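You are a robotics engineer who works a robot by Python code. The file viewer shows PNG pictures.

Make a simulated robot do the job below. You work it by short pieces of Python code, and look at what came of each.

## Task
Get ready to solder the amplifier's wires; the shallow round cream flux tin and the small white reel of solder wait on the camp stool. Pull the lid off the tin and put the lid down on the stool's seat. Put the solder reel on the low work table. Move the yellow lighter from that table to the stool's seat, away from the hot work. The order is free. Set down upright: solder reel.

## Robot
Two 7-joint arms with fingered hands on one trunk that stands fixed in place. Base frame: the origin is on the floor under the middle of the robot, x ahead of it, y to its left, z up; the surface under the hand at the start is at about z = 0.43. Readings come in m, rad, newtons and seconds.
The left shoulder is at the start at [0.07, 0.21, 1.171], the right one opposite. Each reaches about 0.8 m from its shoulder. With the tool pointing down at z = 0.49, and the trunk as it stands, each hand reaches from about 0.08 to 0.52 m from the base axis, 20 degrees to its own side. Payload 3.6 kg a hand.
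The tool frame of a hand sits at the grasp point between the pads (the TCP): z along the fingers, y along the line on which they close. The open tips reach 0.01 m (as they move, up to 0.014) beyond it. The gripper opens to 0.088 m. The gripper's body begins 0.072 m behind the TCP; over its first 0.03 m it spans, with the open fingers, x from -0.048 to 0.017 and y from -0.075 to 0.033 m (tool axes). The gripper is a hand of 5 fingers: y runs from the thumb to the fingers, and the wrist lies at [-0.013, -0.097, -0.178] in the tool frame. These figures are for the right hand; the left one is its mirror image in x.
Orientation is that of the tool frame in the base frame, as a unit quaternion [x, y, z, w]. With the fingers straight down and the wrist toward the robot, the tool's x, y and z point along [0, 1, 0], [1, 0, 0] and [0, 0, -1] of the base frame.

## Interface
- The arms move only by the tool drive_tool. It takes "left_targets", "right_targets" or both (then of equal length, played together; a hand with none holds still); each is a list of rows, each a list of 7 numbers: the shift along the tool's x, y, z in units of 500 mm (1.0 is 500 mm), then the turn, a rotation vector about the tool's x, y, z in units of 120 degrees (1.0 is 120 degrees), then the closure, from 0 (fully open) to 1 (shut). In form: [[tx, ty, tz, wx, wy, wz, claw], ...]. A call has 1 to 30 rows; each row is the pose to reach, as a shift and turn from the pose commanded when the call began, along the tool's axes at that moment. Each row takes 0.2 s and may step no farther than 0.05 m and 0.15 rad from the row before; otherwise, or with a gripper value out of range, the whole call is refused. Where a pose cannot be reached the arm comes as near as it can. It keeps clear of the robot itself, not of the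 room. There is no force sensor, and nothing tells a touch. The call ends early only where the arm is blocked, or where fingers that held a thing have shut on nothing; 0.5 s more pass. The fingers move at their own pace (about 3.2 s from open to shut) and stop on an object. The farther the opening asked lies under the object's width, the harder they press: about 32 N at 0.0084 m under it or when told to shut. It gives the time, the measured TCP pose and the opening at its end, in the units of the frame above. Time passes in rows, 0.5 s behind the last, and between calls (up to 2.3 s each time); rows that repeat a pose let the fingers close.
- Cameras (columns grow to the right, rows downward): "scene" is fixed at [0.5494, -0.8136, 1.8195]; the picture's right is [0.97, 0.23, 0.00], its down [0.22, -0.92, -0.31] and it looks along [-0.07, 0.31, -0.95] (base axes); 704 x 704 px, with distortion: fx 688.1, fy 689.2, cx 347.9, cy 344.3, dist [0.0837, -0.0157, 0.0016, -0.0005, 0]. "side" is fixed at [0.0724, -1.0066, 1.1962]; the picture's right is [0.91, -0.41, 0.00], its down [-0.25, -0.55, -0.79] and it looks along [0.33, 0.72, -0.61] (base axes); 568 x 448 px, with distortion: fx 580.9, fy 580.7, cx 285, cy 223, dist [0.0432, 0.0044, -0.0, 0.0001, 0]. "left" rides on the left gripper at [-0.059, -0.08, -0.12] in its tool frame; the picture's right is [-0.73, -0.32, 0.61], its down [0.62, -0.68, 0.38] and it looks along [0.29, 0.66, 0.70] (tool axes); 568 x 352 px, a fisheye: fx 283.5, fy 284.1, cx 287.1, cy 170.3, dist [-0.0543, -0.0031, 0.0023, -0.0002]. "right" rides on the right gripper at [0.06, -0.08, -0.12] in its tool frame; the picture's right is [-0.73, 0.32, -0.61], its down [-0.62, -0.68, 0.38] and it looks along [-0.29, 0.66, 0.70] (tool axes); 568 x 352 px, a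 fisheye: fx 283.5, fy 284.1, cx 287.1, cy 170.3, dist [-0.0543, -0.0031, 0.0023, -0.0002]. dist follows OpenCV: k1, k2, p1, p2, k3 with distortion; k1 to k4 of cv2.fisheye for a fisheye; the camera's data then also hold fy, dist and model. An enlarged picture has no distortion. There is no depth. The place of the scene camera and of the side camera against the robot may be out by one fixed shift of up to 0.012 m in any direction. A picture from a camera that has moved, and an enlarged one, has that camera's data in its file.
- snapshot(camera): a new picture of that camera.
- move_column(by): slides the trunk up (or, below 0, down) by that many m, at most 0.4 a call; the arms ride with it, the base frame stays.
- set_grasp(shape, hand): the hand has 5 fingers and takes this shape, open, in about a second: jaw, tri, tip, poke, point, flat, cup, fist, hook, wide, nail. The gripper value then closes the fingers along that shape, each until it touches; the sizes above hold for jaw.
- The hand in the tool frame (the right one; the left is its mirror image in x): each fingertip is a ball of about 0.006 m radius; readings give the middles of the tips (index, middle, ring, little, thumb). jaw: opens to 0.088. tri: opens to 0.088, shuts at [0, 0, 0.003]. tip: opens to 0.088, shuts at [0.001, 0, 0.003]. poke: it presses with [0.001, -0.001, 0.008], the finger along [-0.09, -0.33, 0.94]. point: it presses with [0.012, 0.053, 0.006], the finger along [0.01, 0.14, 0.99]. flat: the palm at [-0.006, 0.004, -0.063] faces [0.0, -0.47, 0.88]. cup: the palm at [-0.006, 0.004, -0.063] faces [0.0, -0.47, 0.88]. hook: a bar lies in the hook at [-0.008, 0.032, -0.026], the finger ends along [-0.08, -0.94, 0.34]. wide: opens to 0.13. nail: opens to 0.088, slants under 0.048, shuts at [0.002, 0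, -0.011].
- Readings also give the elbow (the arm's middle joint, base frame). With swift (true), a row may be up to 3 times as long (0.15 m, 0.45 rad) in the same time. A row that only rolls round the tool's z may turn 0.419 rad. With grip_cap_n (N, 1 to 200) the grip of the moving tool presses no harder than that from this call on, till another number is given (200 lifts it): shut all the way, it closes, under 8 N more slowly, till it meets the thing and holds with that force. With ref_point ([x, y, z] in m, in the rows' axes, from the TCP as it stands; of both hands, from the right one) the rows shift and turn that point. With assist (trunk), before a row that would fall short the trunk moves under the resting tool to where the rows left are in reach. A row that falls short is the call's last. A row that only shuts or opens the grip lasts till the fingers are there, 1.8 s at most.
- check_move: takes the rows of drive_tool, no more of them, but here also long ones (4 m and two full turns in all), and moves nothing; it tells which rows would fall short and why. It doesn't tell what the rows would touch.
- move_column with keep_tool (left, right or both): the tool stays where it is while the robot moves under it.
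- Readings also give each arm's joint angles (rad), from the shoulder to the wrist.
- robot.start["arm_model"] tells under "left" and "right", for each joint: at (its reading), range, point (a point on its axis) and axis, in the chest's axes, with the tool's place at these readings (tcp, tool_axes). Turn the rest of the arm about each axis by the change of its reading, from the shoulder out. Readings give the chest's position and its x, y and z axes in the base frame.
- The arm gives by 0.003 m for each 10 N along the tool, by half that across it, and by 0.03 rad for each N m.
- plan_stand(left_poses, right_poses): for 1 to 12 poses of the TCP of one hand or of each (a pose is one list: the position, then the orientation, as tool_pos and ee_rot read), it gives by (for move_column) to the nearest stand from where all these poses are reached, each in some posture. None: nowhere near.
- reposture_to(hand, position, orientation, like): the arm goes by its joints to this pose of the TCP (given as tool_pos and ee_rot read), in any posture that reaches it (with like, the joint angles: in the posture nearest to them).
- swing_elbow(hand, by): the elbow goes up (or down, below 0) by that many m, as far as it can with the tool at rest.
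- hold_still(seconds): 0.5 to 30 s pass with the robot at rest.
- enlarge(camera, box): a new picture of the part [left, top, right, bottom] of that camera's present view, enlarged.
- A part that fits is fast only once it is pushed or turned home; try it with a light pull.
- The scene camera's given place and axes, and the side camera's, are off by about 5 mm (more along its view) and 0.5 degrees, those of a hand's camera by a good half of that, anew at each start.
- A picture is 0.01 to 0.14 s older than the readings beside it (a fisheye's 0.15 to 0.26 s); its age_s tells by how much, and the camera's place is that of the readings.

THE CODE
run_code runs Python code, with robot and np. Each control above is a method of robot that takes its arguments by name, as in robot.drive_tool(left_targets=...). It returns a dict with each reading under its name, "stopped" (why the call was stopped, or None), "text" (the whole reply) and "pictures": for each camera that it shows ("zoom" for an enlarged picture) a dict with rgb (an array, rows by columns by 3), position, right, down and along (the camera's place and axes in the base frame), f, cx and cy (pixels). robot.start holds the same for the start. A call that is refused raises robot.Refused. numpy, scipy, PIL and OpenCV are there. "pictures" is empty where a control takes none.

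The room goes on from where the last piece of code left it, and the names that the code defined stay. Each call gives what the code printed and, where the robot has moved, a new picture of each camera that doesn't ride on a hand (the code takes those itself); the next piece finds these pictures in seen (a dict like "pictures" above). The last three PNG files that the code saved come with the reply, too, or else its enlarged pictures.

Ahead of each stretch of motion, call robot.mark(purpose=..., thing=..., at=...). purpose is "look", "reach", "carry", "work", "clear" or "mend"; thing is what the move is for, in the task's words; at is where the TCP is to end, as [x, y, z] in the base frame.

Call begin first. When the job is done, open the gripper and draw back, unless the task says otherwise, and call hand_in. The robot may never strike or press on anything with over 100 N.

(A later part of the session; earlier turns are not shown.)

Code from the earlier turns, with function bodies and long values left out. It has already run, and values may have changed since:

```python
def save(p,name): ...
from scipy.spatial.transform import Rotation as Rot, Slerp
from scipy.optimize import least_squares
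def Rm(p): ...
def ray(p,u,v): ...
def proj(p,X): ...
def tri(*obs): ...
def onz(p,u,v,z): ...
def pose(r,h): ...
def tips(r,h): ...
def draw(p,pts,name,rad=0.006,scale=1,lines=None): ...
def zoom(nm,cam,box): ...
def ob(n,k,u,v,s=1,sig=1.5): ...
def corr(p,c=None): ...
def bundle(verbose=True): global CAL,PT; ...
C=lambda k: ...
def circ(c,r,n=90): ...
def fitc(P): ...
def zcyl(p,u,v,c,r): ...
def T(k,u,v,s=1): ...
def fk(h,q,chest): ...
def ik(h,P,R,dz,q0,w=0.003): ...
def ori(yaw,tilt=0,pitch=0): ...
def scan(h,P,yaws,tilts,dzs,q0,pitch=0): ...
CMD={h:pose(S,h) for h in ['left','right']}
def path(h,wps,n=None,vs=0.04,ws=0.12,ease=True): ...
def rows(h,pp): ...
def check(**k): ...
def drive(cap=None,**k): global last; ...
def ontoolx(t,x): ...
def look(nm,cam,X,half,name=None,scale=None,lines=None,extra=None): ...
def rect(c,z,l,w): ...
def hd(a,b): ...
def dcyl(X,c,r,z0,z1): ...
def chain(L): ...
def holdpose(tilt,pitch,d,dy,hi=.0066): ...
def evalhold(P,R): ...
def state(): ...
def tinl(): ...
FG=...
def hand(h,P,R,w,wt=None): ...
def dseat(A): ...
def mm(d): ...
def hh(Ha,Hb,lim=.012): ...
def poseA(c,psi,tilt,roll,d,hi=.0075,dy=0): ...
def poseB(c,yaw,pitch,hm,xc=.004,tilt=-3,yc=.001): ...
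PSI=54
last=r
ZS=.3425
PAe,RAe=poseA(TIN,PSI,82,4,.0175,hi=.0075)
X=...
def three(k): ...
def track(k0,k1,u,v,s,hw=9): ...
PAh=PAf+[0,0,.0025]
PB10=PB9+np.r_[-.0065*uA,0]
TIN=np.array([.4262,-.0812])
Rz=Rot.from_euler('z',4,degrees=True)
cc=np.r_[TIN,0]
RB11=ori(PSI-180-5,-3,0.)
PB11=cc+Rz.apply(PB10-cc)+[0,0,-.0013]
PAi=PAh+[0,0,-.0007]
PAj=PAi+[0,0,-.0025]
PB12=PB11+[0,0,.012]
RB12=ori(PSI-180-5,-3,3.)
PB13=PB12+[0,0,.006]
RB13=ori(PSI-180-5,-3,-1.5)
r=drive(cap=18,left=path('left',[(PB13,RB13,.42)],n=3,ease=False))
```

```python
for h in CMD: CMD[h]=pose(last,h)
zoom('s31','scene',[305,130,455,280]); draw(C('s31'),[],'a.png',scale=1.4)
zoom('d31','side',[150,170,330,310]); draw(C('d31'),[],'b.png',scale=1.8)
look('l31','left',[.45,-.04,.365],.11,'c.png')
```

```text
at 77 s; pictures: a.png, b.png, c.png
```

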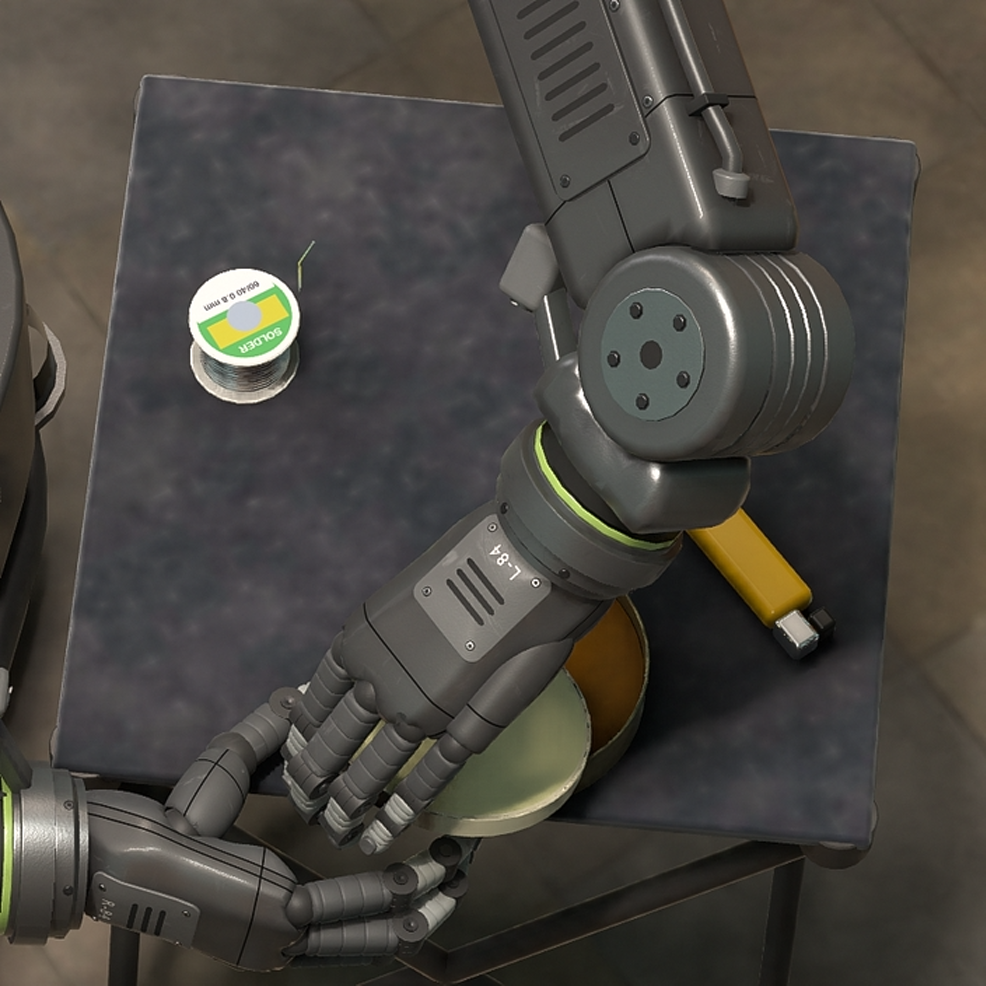

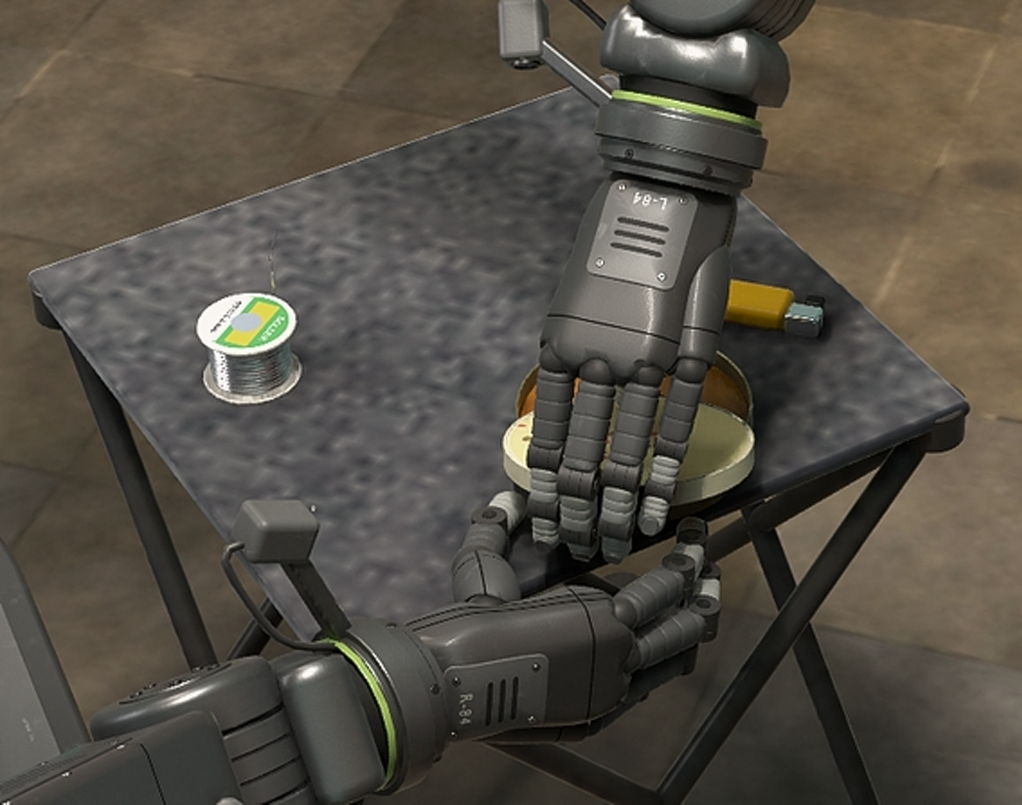

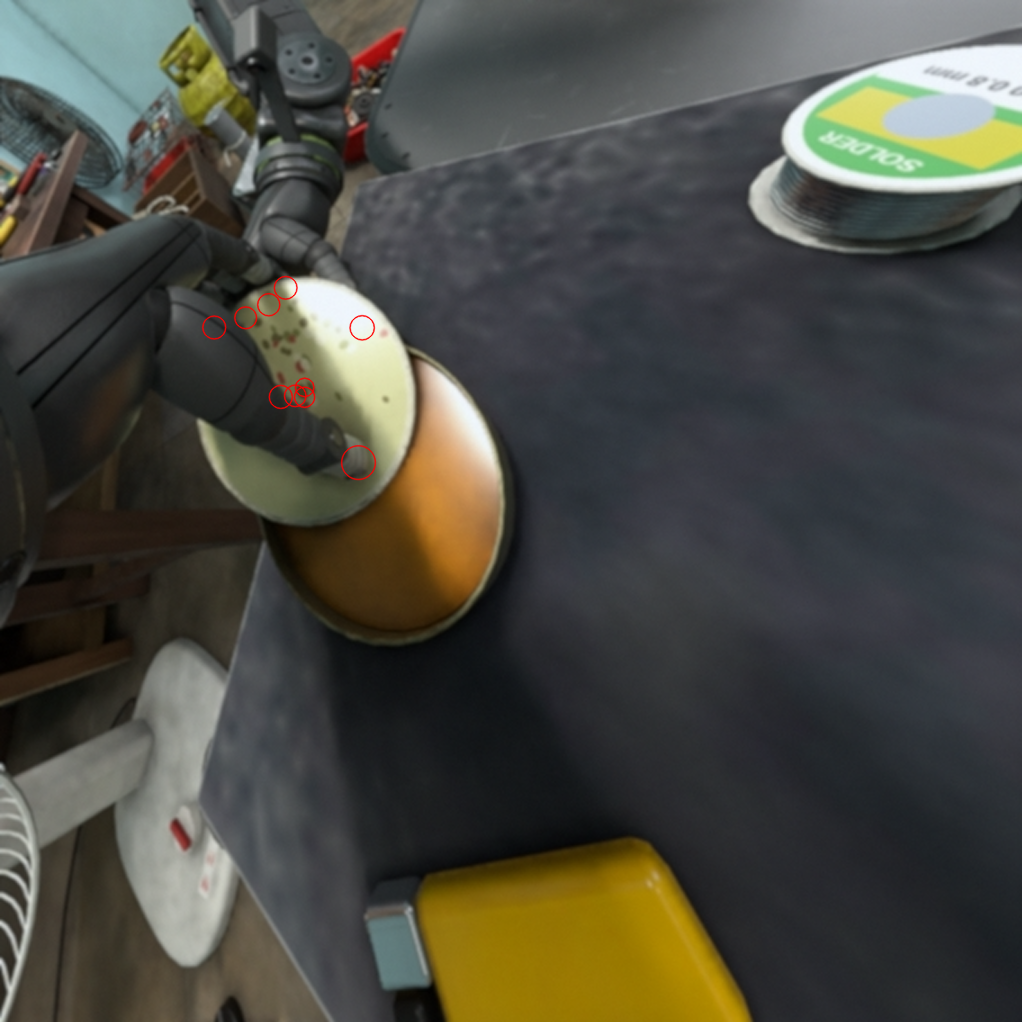

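```python
Y=[.44,-.06,.37]
look('s32','scene',Y,.08,'a.png'); look('d32','side',Y,.08,'b.png'); look('r32','right',Y,.055,'c.png')
```

```text
at 77 s; pictures: a.png, b.png, c.png
```

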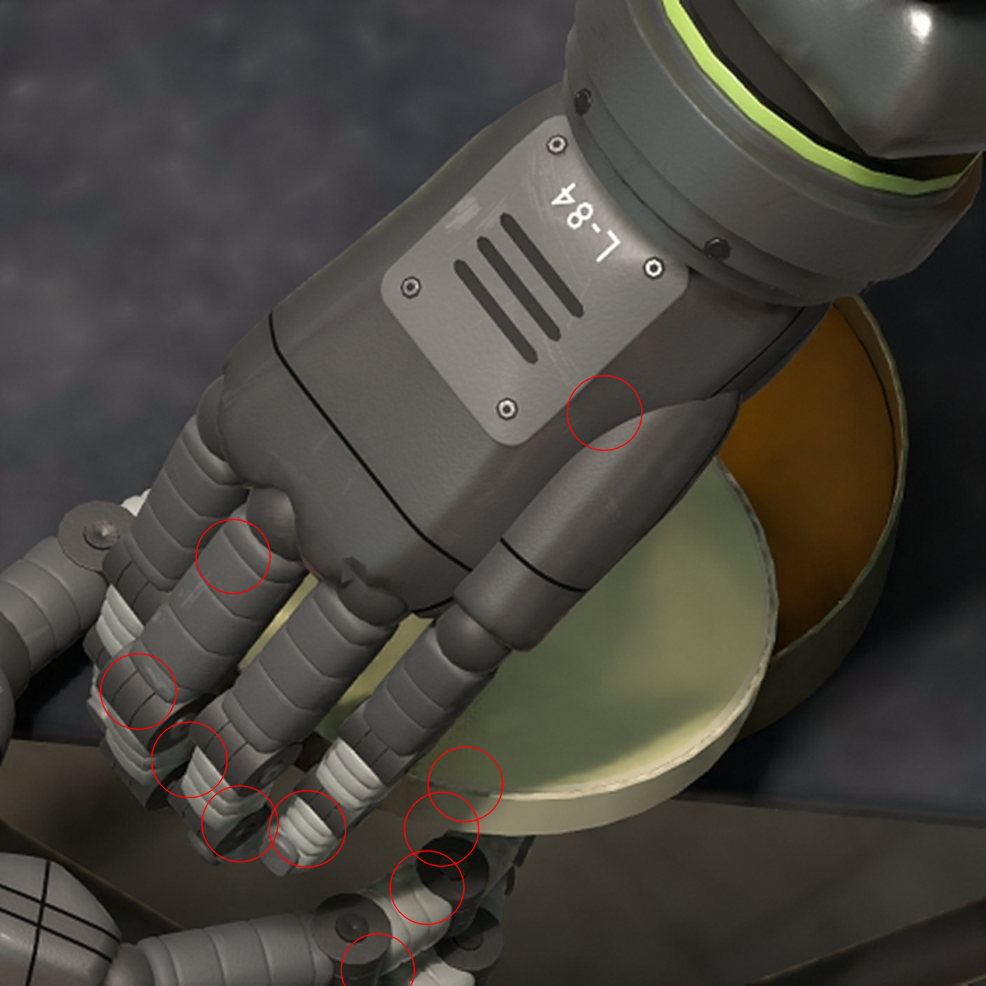

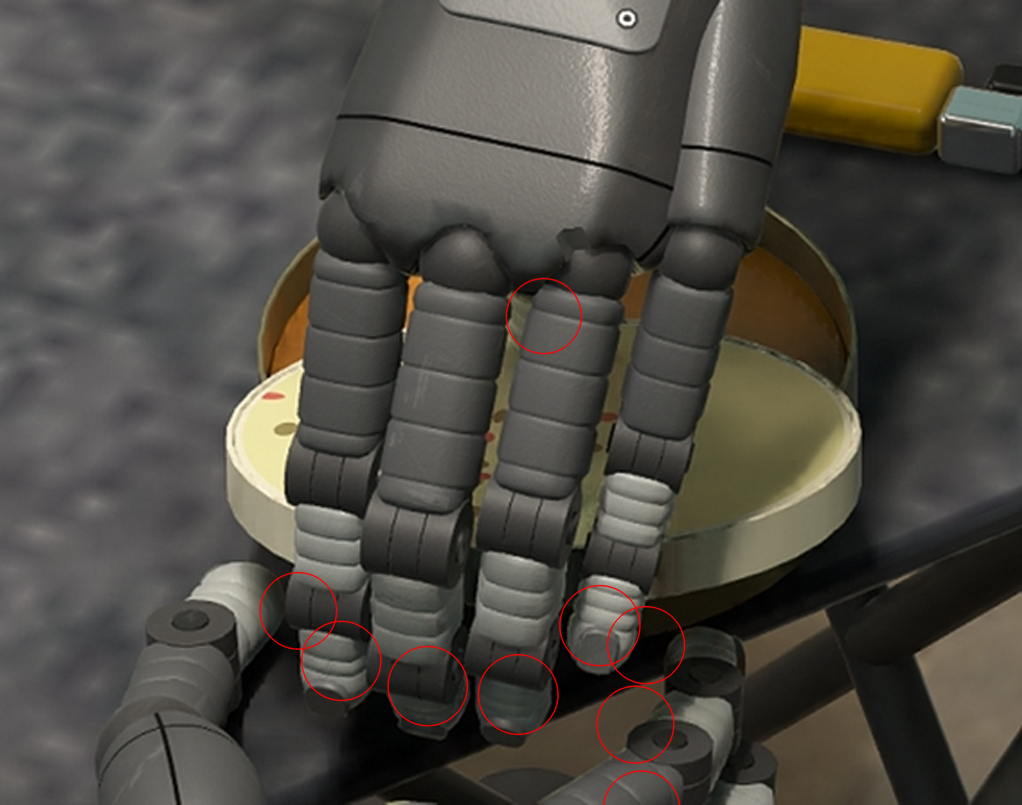

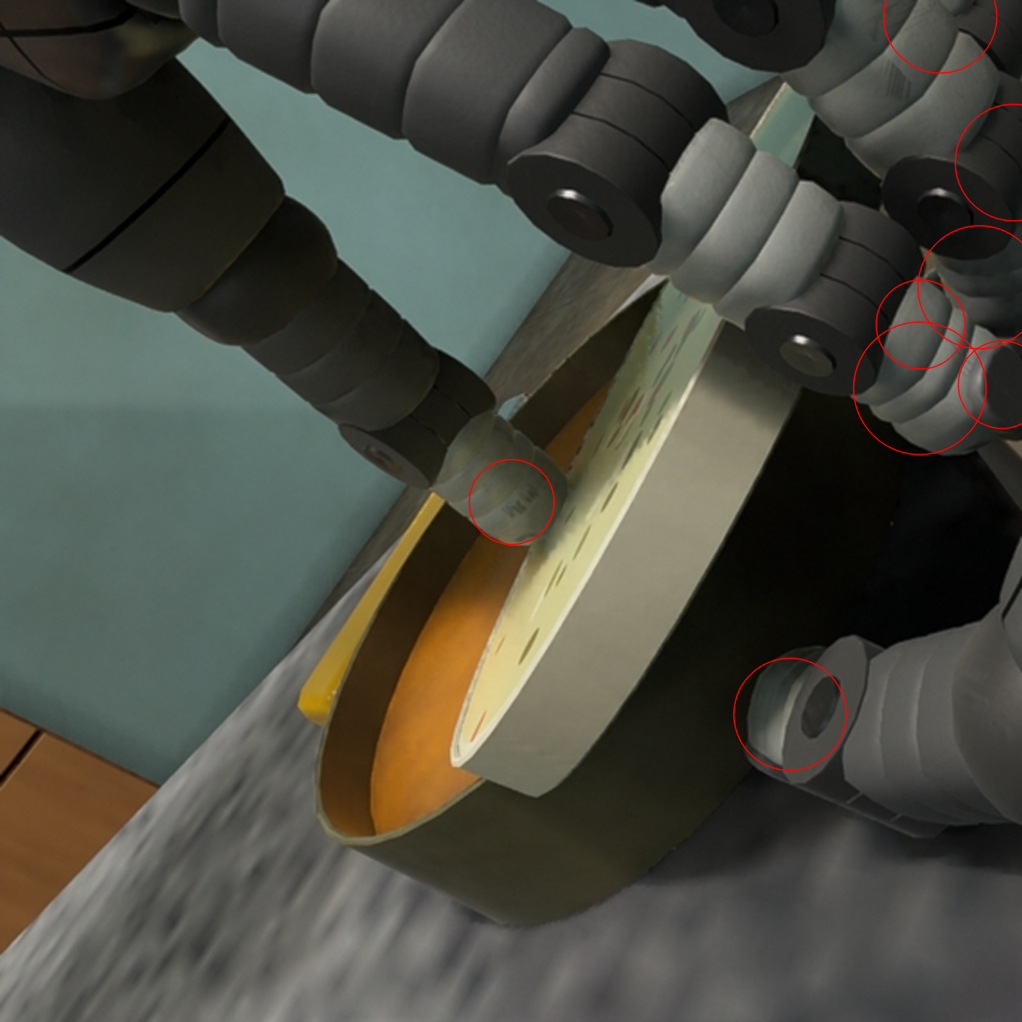

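```python
print(tips(last,'left'));print(tips(last,'right'))
```

```text
[[ 0.3915 -0.1071  0.3726]
 [ 0.402  -0.116   0.3708]
 [ 0.4127 -0.1262  0.3733]
 [ 0.4244 -0.1308  0.3864]
 [ 0.4525 -0.0402  0.3703]]
[[ 0.4441 -0.1005  0.3515]
 [ 0.4411 -0.1026  0.3377]
 [ 0.4401 -0.1066  0.3237]
 [ 0.4347 -0.1177  0.3123]
 [ 0.3983 -0.0691  0.3503]]
at 77 s; pictures: none, as the robot has not moved
```

```python
X=(0.435,-0.06,0.365)
look('s40','scene',X,0.11,'a.png')
look('d40','side',X,0.11,'b.png')
look('l40','left',X,0.085,'c.png')
```

```text
at 77 s; pictures: a.png, b.png, c.png
```

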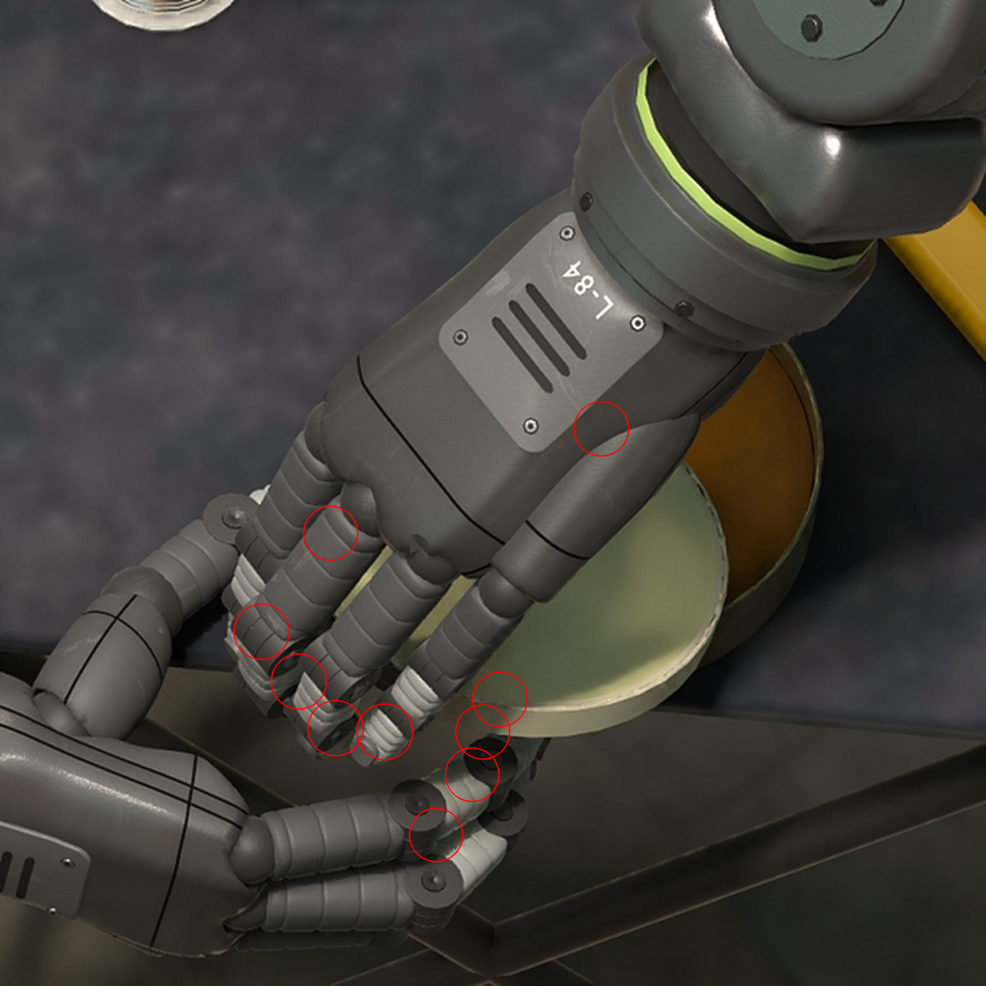

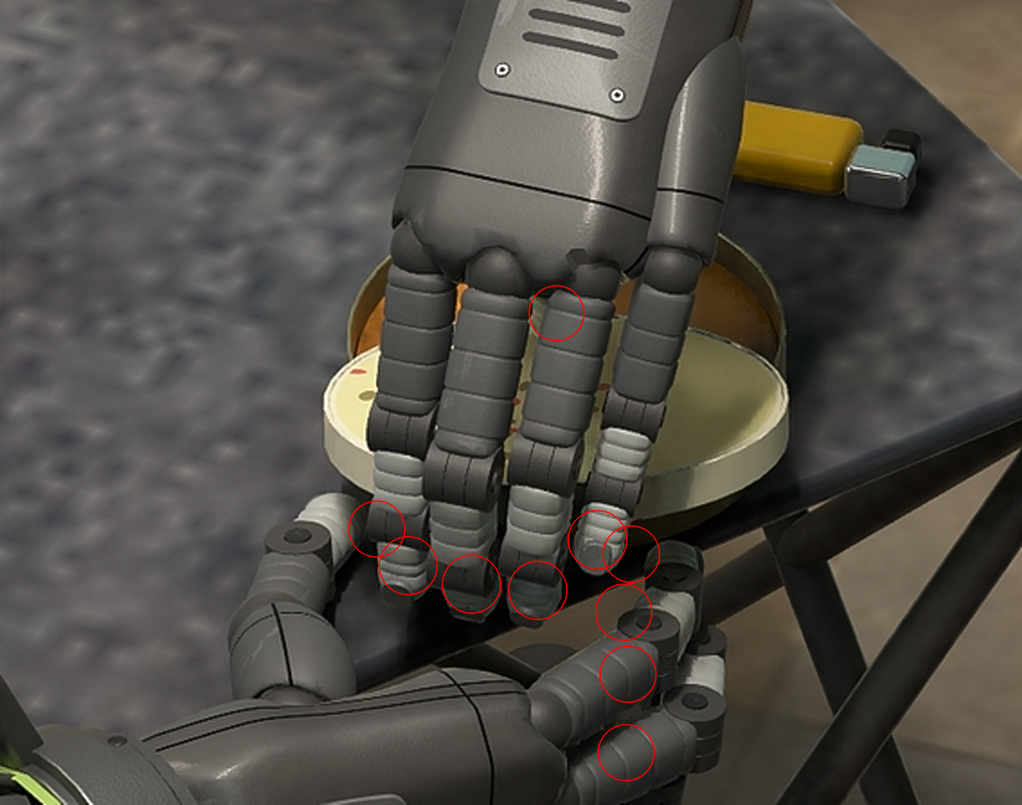

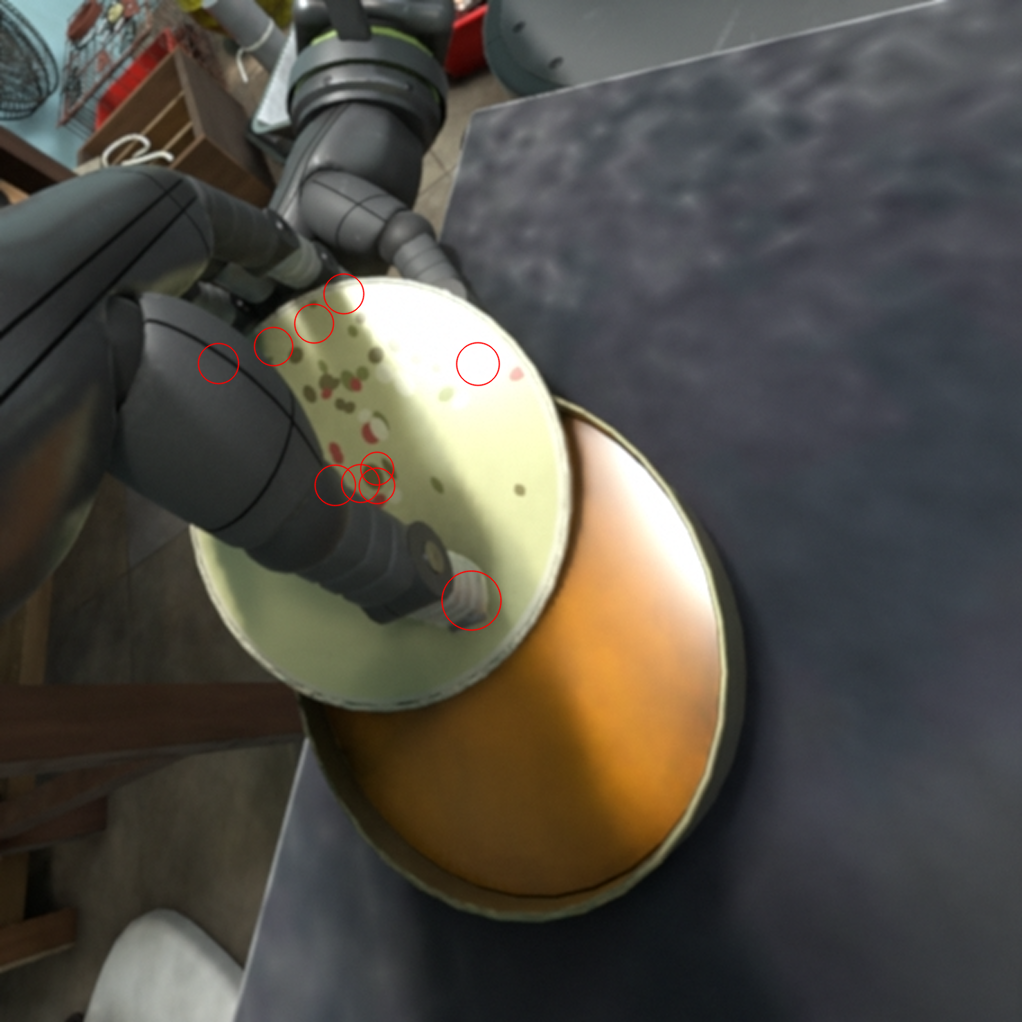

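```python
lidpts=[T('l40',u,v,1.8) for u,v in [(572,490),(560,420),(520,345),(470,300),(400,278),(545,603),(480,682),(400,709),(330,703),(250,655),(200,570)]]+[T('d40',u,v,1.8) for u,v in [(324,410),(370,350),(789,400),(760,358),(700,328),(760,450),(700,472),(650,480),(345,440)]]+[T('s40',u,v,1.4) for u,v in [(726,570),(715,510),(690,468),(715,630),(680,672),(620,700),(560,711),(500,706)]]
tinpts=[T('l40',u,v,1.8) for u,v in [(560,398),(640,455),(700,545),(728,660),(715,770),(660,865),(560,917),(460,912),(380,855),(315,760)]]+[T('s40',u,v,1.4) for u,v in [(822,440),(810,385),(785,345),(812,520),(770,585),(730,612)]]+[T('d40',u,v,1.8) for u,v in [(348,335),(360,290),(385,258),(725,237),(770,280),(787,330)]]
def fit3(pts,x0,r=None,flat=False):
    rs=[ray(*p) for p in pts]
    def un(x):
        n=np.array([0,0,1.]) if flat else np.array([x[3],x[4],1.]); return x[:3],n/np.linalg.norm(n),(r or x[5])
    def f(x):
        c,n,rr=un(x); return [np.linalg.norm(o+d*((c-o)@n)/(d@n)-c)-rr for o,d in rs]
    s=least_squares(f,x0); return un(s.x),np.abs(s.fun).max(),np.std(s.fun)
print(fit3(lidpts,[.435,-.075,.38,.1,.1,.049]))
print(fit3(tinpts,[.45,-.035,.368,0,0,.048]))
print(fit3(tinpts,[.45,-.035,.368,0,0,.048],flat=True))
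for u,v in [(144,76),(917,143),(869,848),(53,768)]: print(onz(*T('s31',u,v,1.4),ZS))
for u,v in [(30,274),(968,405)]: print(onz(*T('d31',u,v,1.8),ZS))
for u,v in [(472,112),(305,740),(238,1010),(940,2)]: print(onz(*T('l40',u,v,1.8),ZS))
print(tri(T('s31',244,316,1.4),T('d31',246,323,1.8),T('l31',940,116,1.8)))
look('r40','right',(0.425,-0.085,0.37),0.06,'a.png')
look('l41','left',(0.435,-0.07,0.375),0.045,'b.png')
```

```text
((array([ 0.4386, -0.0745,  0.3769]), array([0.1296, 0.2607, 0.9567]), np.float64(0.04935331367832308)), np.float64(0.002229660298351095), np.float64(0.000759378114697653))
((array([ 0.4543, -0.0434,  0.3676]), array([0.0346, 0.0013, 0.9994]), np.float64(0.04797364578619873)), np.float64(0.0006210125269034555), np.float64(0.00030240342874148337))
((array([ 0.4539, -0.0435,  0.3669]), array([0., 0., 1.]), np.float64(0.04809670412320783)), np.float64(0.0009412062678491873), np.float64(0.0004635688298969119))
[0.259  0.1802 0.3425]
[0.5527 0.2205 0.3425]
[ 0.5928 -0.0742  0.3425]
[ 0.299  -0.1125  0.3425]
[0.2587 0.1789 0.3425]
[ 0.5905 -0.0735  0.3425]
[ 0.3001 -0.1122  0.3425]
[ 0.5068 -0.0855  0.3425]
[ 0.5607 -0.0772  0.3425]
[0.2833 0.0142 0.3425]
(array([0.3259, 0.069 , 0.3707]), [0.0005, 0.0002, 0.0005])
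at 77 s; pictures: a.png, b.png
```

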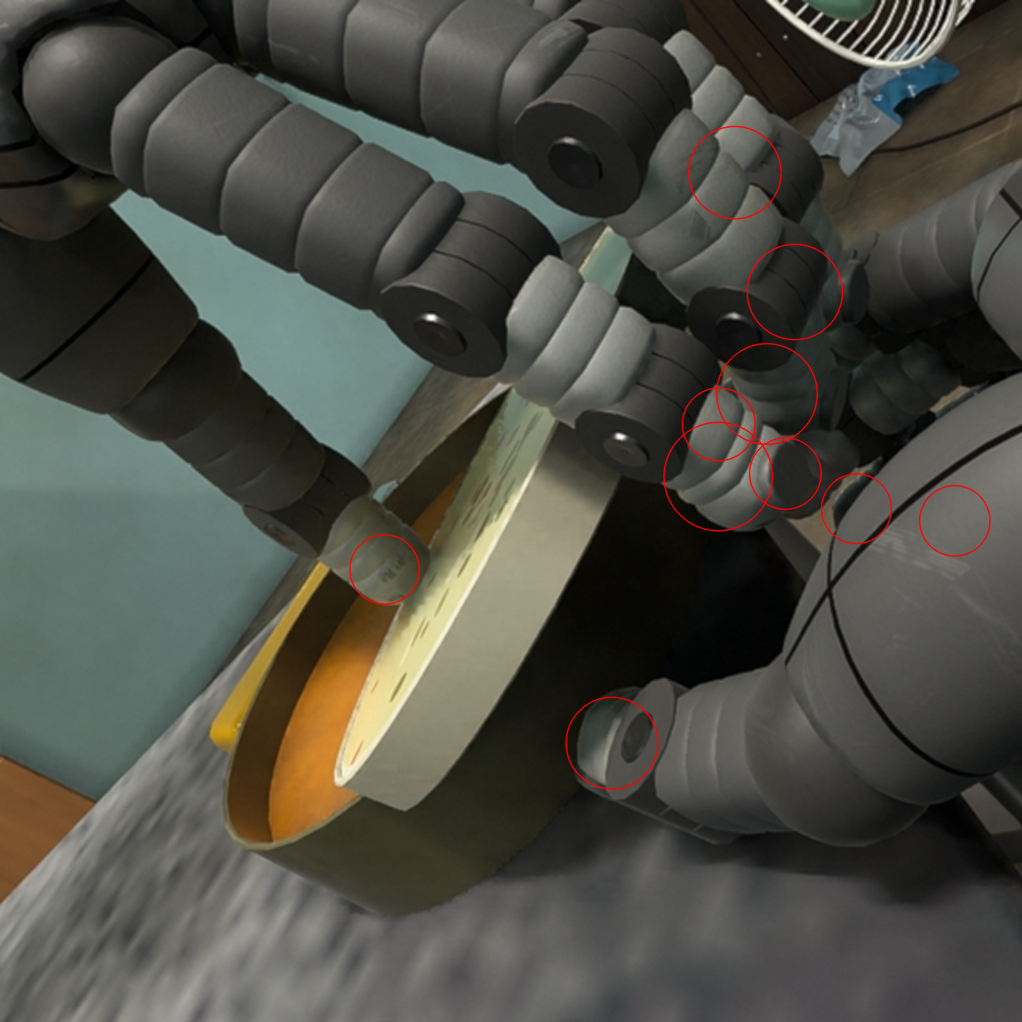

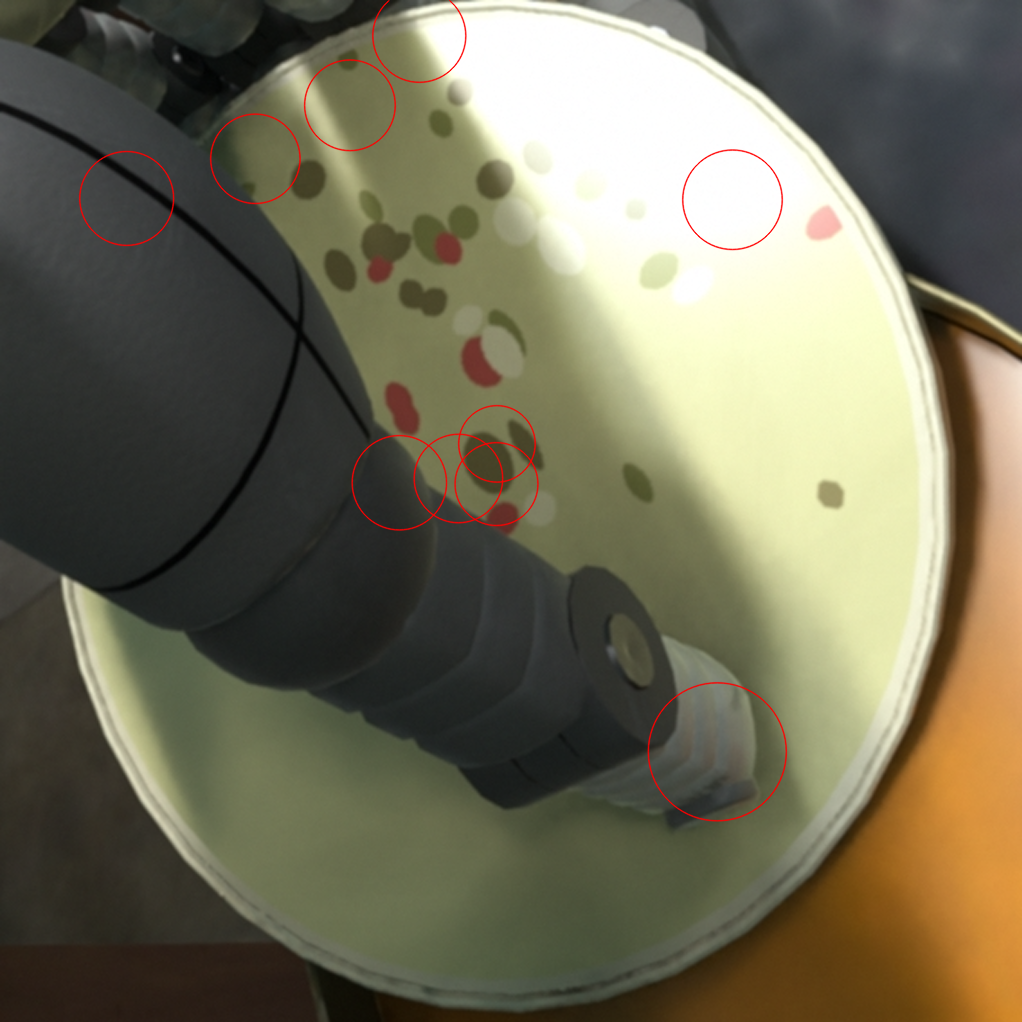

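```python
top=lidpts+[T('r40',u,v,1.8) for u,v in [(335,778),(345,735),(375,665),(610,228),(553,425),(480,570),(400,715),(360,770)]]
bot=[T('r40',u,v,1.8) for u,v in [(408,810),(440,778),(490,705),(560,595),(615,485)]]+[T('d40',u,v,1.8) for u,v in [(326,440),(345,475),(375,492),(650,517),(700,508),(750,488),(785,452)]]+[T('s40',u,v,1.4) for u,v in [(550,738),(620,724),(680,692)]]
def ring(c,n,r,N=720):
    a=np.linspace(0,2*np.pi,N); e1=np.cross(n,[1,0,0]); e1/=np.linalg.norm(e1); e2=np.cross(n,e1)
    return c+r*(np.outer(np.cos(a),e1)+np.outer(np.sin(a),e2))
def dray(o,d,c,n,r):
    X=ring(c,n,r,2000); dd=np.linalg.norm(np.cross(X-o,d),axis=1).min()
    return dd*np.sign(np.linalg.norm(o+d*((c-o)@n)/(d@n)-c)-r)
def fitlid(top,bot,x0):
    rt=[ray(*p) for p in top]; rb=[ray(*p) for p in bot]
    def f(x):
        n=np.array([x[3],x[4],1]); n/=np.linalg.norm(n)
        return [dray(o,d,x[:3],n,x[5]) for o,d in rt]+[dray(o,d,x[:3]-x[6]*n,n,x[5]) for o,d in rb]+[.1*(x[6]-.009)]
    s=least_squares(f,x0,diff_step=1e-4); return s.x,(s.fun*1000).round(1)
xl,res=fitlid(top,bot,[.4386,-.0745,.3769,.135,.27,.0493,.009]); print(xl,res)
nl=np.array([xl[3],xl[4],1]); nl/=np.linalg.norm(nl)
TIN2=np.array([.454,-.0435])
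L=[ring(xl[:3],nl,xl[5],90),ring(xl[:3]-xl[6]*nl,nl,xl[5],90),circ([*TIN2,.367],.048),circ([*TIN2,ZS],.048)]
draw(C('r40'),[],'a.png',scale=1.8,lines=L); draw(C('d40'),[],'b.png',scale=1.8,lines=L); draw(C('l40'),[],'c.png',scale=1.8,lines=L)
print(FG)
print(last['left_fingertips'],last['right_fingertips'])
```

```text
[ 0.4386 -0.0743  0.376   0.1282  0.2901  0.0494  0.0087] [-0.7 -0.5  0.1  0.8  0.7 -1.1 -0.5 -0.8 -0.5  0.3  0.5  0.1  1.   0.1
 -0.1  0.9  1.5  0.6 -0.2 -0.6 -0.   0.6  0.8  0.6  0.3 -0.7 -0.7 -1.1
  0.3 -0.1 -0.5 -1.2 -0.1  0.1  0.7  0.7  1.1  0.5  0.1  0.5  0.4 -0.
 -0.9 -1.3 -0.6  0.1  0.4 -0.1 -0.4 -0.3  0.8 -0. ]
{'index': ([[0.009, 0.0245, -0.066], [0.007, 0.0367, -0.03], [0.005, 0.0443, -0.0103], [0.005, 0.049, 0.002]], [0.008, 0.007, 0.0062, 0.006]), 'middle': ([[-0.009, 0.029, -0.066], [-0.0095, 0.0534, -0.0345], [-0.0095, 0.0549, -0.0116], [-0.0095, 0.0497, 0.0032]], [0.008, 0.007, 0.0062, 0.006]), 'ring': ([[-0.024, 0.024, -0.068], [-0.024, 0.047, -0.037], [-0.023, 0.052, -0.015], [-0.023, 0.05, 0]], [0.008, 0.007, 0.006, 0.0058]), 'little': ([[-0.04, 0.018, -0.068], [-0.039, 0.034, -0.043], [-0.037, 0.043, -0.028], [-0.036, 0.046, -0.016]], [0.007, 0.006, 0.0053, 0.005]), 'thumb': ([[0.008, -0.025, -0.079], [0.004, -0.036, -0.044], [0, -0.0455, -0.016], [0, -0.05, 0.001]], [0.0125, 0.0095, 0.0075, 0.0066])}
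[[-0.0051, 0.0437, 0.0029], [0.0087, 0.0436, 0.004], [0.0233, 0.0445, 0.0007], [0.0345, 0.0406, -0.013], [-0.0024, -0.0468, 0.0028]] [[0.0052, 0.0273, 0.0042], [-0.0089, 0.0271, 0.0027], [-0.0232, 0.0297, 0.0008], [-0.036, 0.0328, -0.0096], [-0.0001, -0.028, 0.0026]]
at 77 s; pictures: a.png, b.png, c.png
```

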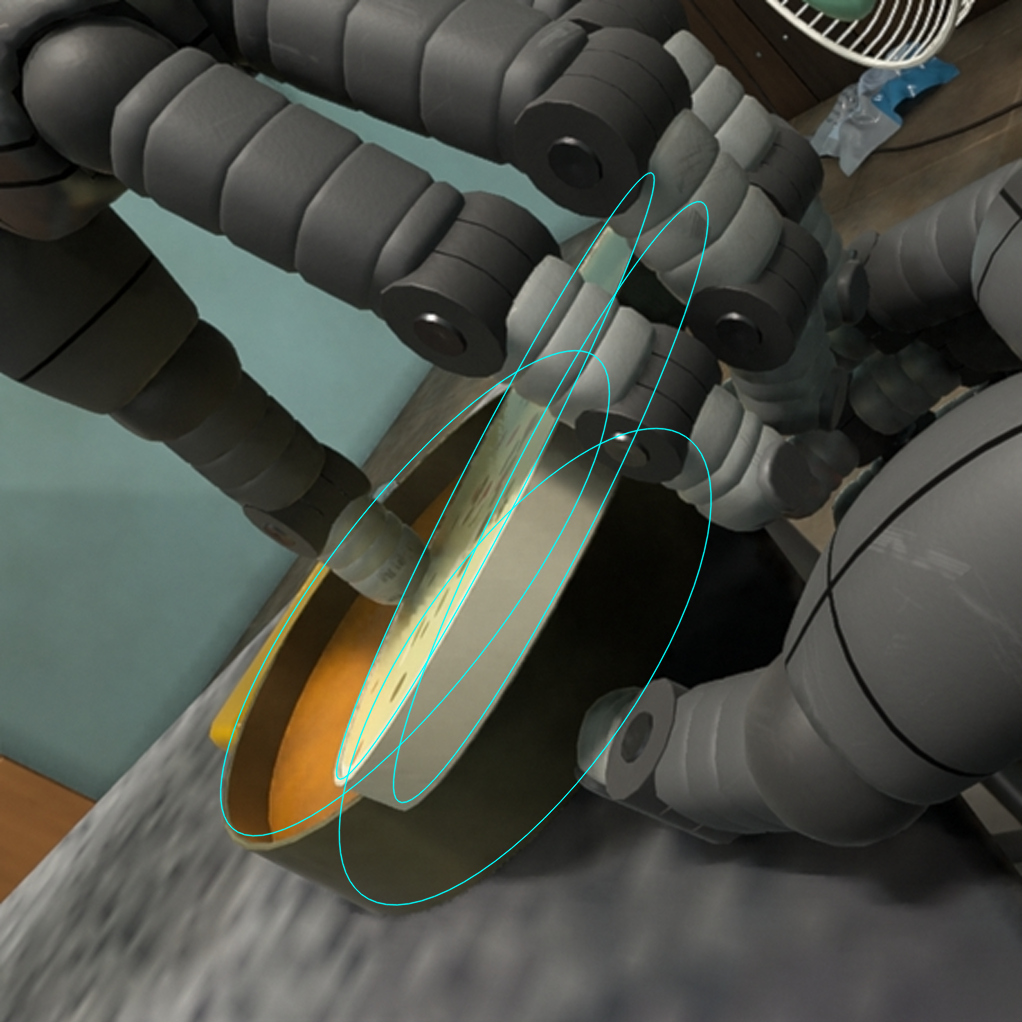

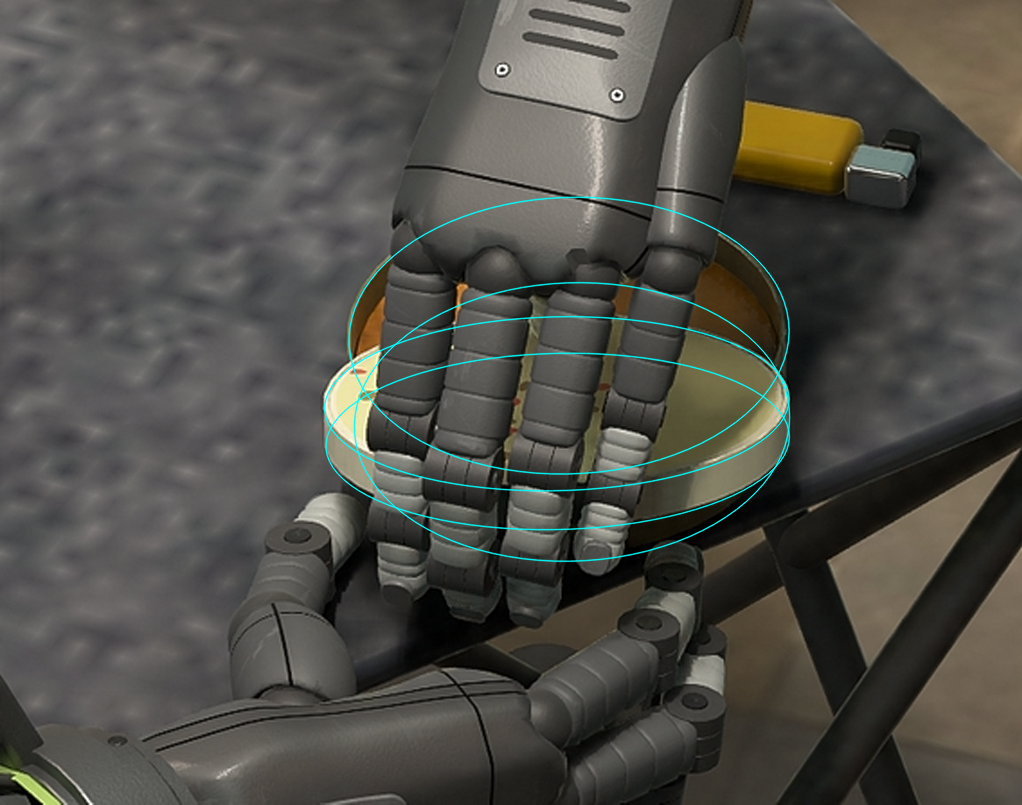

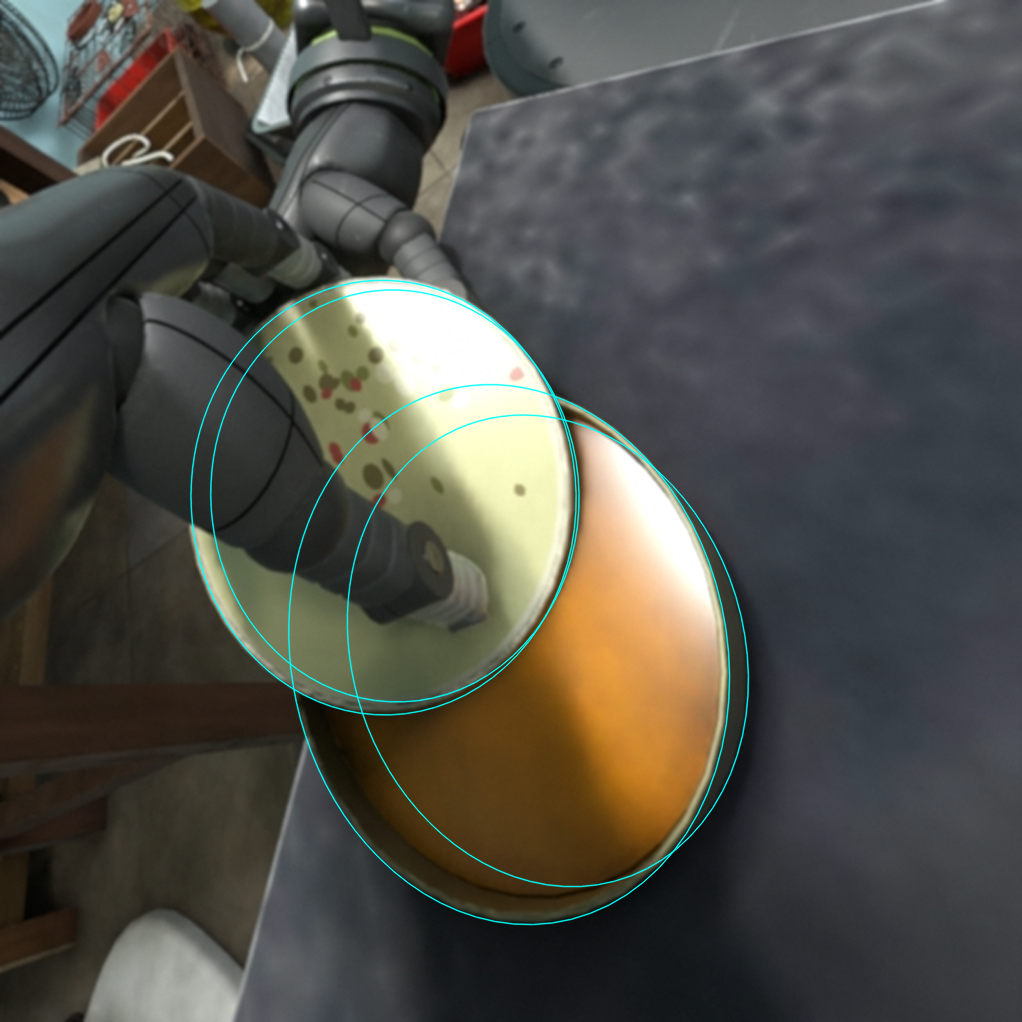

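```python
PR,RR=pose(last,'right'); HR=hand('right',PR,RR,.0275,.028)
cl=np.array([.4375,-.0767])
for n in ('index','thumb'):
    A=HR[n]; rr=np.linalg.norm(A[:,:2]-cl,axis=1); i=np.argmin(abs(rr-.049)); print(n,A[i],rr[i],'top',A[i,2]+A[i,3])
PL,RL=pose(last,'left'); print('now',hh(hand('left',PL,RL,.0437,.0468),HR,.02))
Pg,Rg=poseB(cl,-131,-1,0.3705-ZS); print(Pg)
print('open high',hh(hand('left',np.r_[Pg[:2],.380],Rg,.061),HR,.02))
print('open low',hh(hand('left',Pg,Rg,.061),HR,.02))
print('shut low',hh(hand('left',Pg,Rg,.055),HR,.02))
print('shut lower',hh(hand('left',Pg-[0,0,.005],Rg,.058),HR,.02))
P0=CMD['left'][0]; P1=np.r_[Pg[:2],.380]; sl=Slerp([0,1],Rot.concatenate([CMD['left'][1],Rg]))
pp=[(np.r_[P0[:2]+a*(P1-P0)[:2],P0[2]+b*(P1-P0)[2]],sl(a),c) for a,b,c in [(0,.3,.385),(.03,.65,.35),(.15,.9,.31),(.35,1,.27),(.6,1,.23),(.85,1,.19),(1,1,.15)]]
check(left=pp)
```

```text
index [ 0.4226 -0.124   0.3579  0.007 ] 0.049562620089800426 top 0.36493661670208755
thumb [ 0.3901 -0.082   0.3524  0.0075] 0.04766664643272808 top 0.35994466583585716
now {'index/thumb': 5.1, 'middle/index': 10.2, 'middle/thumb': 16.2, 'ring/index': 1.4, 'little/index': 16.0}
[ 0.4351 -0.0733  0.3721]
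open high {'index/thumb': 15.3, 'middle/index': 12.8, 'middle/palm': 19.1, 'ring/index': 10.9, 'ring/palm': 19.2}
open low {'index/thumb': 10.1, 'middle/index': 7.1, 'middle/palm': 16.0, 'ring/index': 3.2, 'ring/palm': 15.2}
shut low {'index/index': 19.5, 'index/thumb': 10.1, 'middle/index': 5.9, 'ring/index': 1.2, 'ring/palm': 19.7}
shut lower {'index/index': 18.1, 'index/thumb': 7.5, 'middle/index': 3.8, 'middle/thumb': 19.8, 'middle/palm': 17.3, 'ring/index': -2.5, 'ring/middle': 17.7, 'ring/palm': 16.0, 'little/index': 16.8}
every row is in reach
left fingertips at the last pose, as now bent (base frame): [[0.403, -0.104, 0.377], [0.413, -0.113, 0.376], [0.423, -0.123, 0.378], [0.435, -0.129, 0.391], [0.464, -0.038, 0.377]]
at 77 s; pictures: scene, side
```

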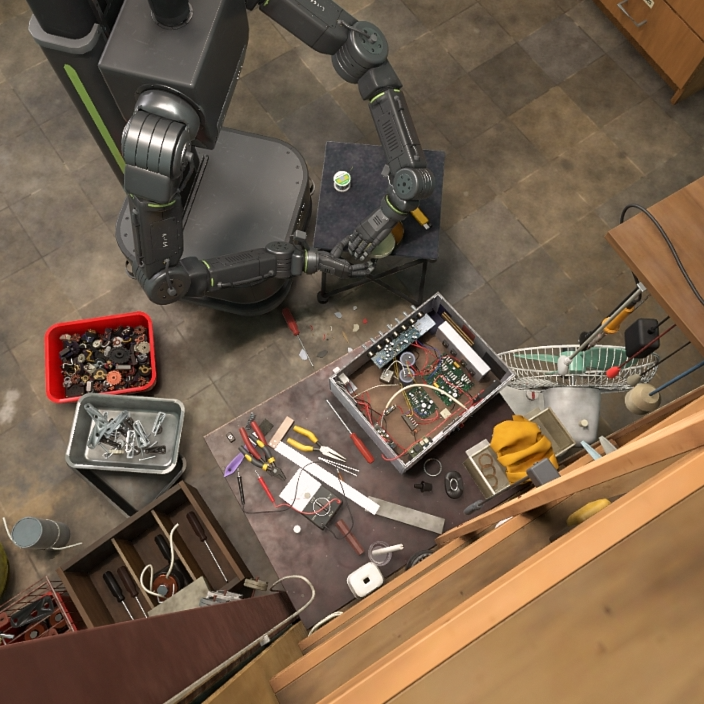

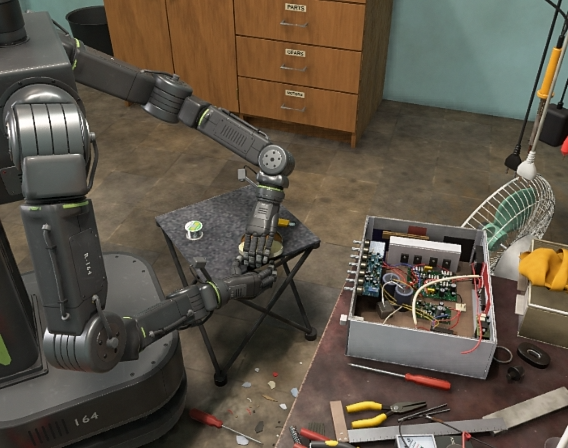

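```python
robot.mark(purpose='mend',thing='lid of the flux tin',at=[float(v) for v in P1])
drive(cap=9,left=pp)
X=(0.438,-0.07,0.368)
look('r42','right',X,0.07,'a.png')
look('d42','side',X,0.10,'b.png')
look('l42','left',X,0.075,'c.png')
look('s42','scene',X,0.10)
print(tips(last,'left'),last['left_fingertips'])
```

```text
t 78.7 stopped None chest z 0.802
left [ 0.4365 -0.076   0.38  ] err [ 0.0014 -0.0027  0.    ] rot err [0.0005 0.0007 0.0084] open 0.1044 q [1.03, 0.058, -1.492, 0.974, 1.778, -1.255, -1.508]
[[ 0.3959 -0.1166  0.3831]
 [ 0.4049 -0.1287  0.3838]
 [ 0.4143 -0.1383  0.3866]
 [ 0.4287 -0.1426  0.4008]
 [ 0.4767 -0.0296  0.3828]] [[-0.0046, 0.0573, -0.0019], [0.01, 0.0606, -0.0033], [0.0232, 0.0619, -0.0068], [0.0362, 0.0561, -0.0218], [0.0003, -0.0613, -0.0039]]
at 84 s; pictures: scene, side, a.png, b.png, c.png
```

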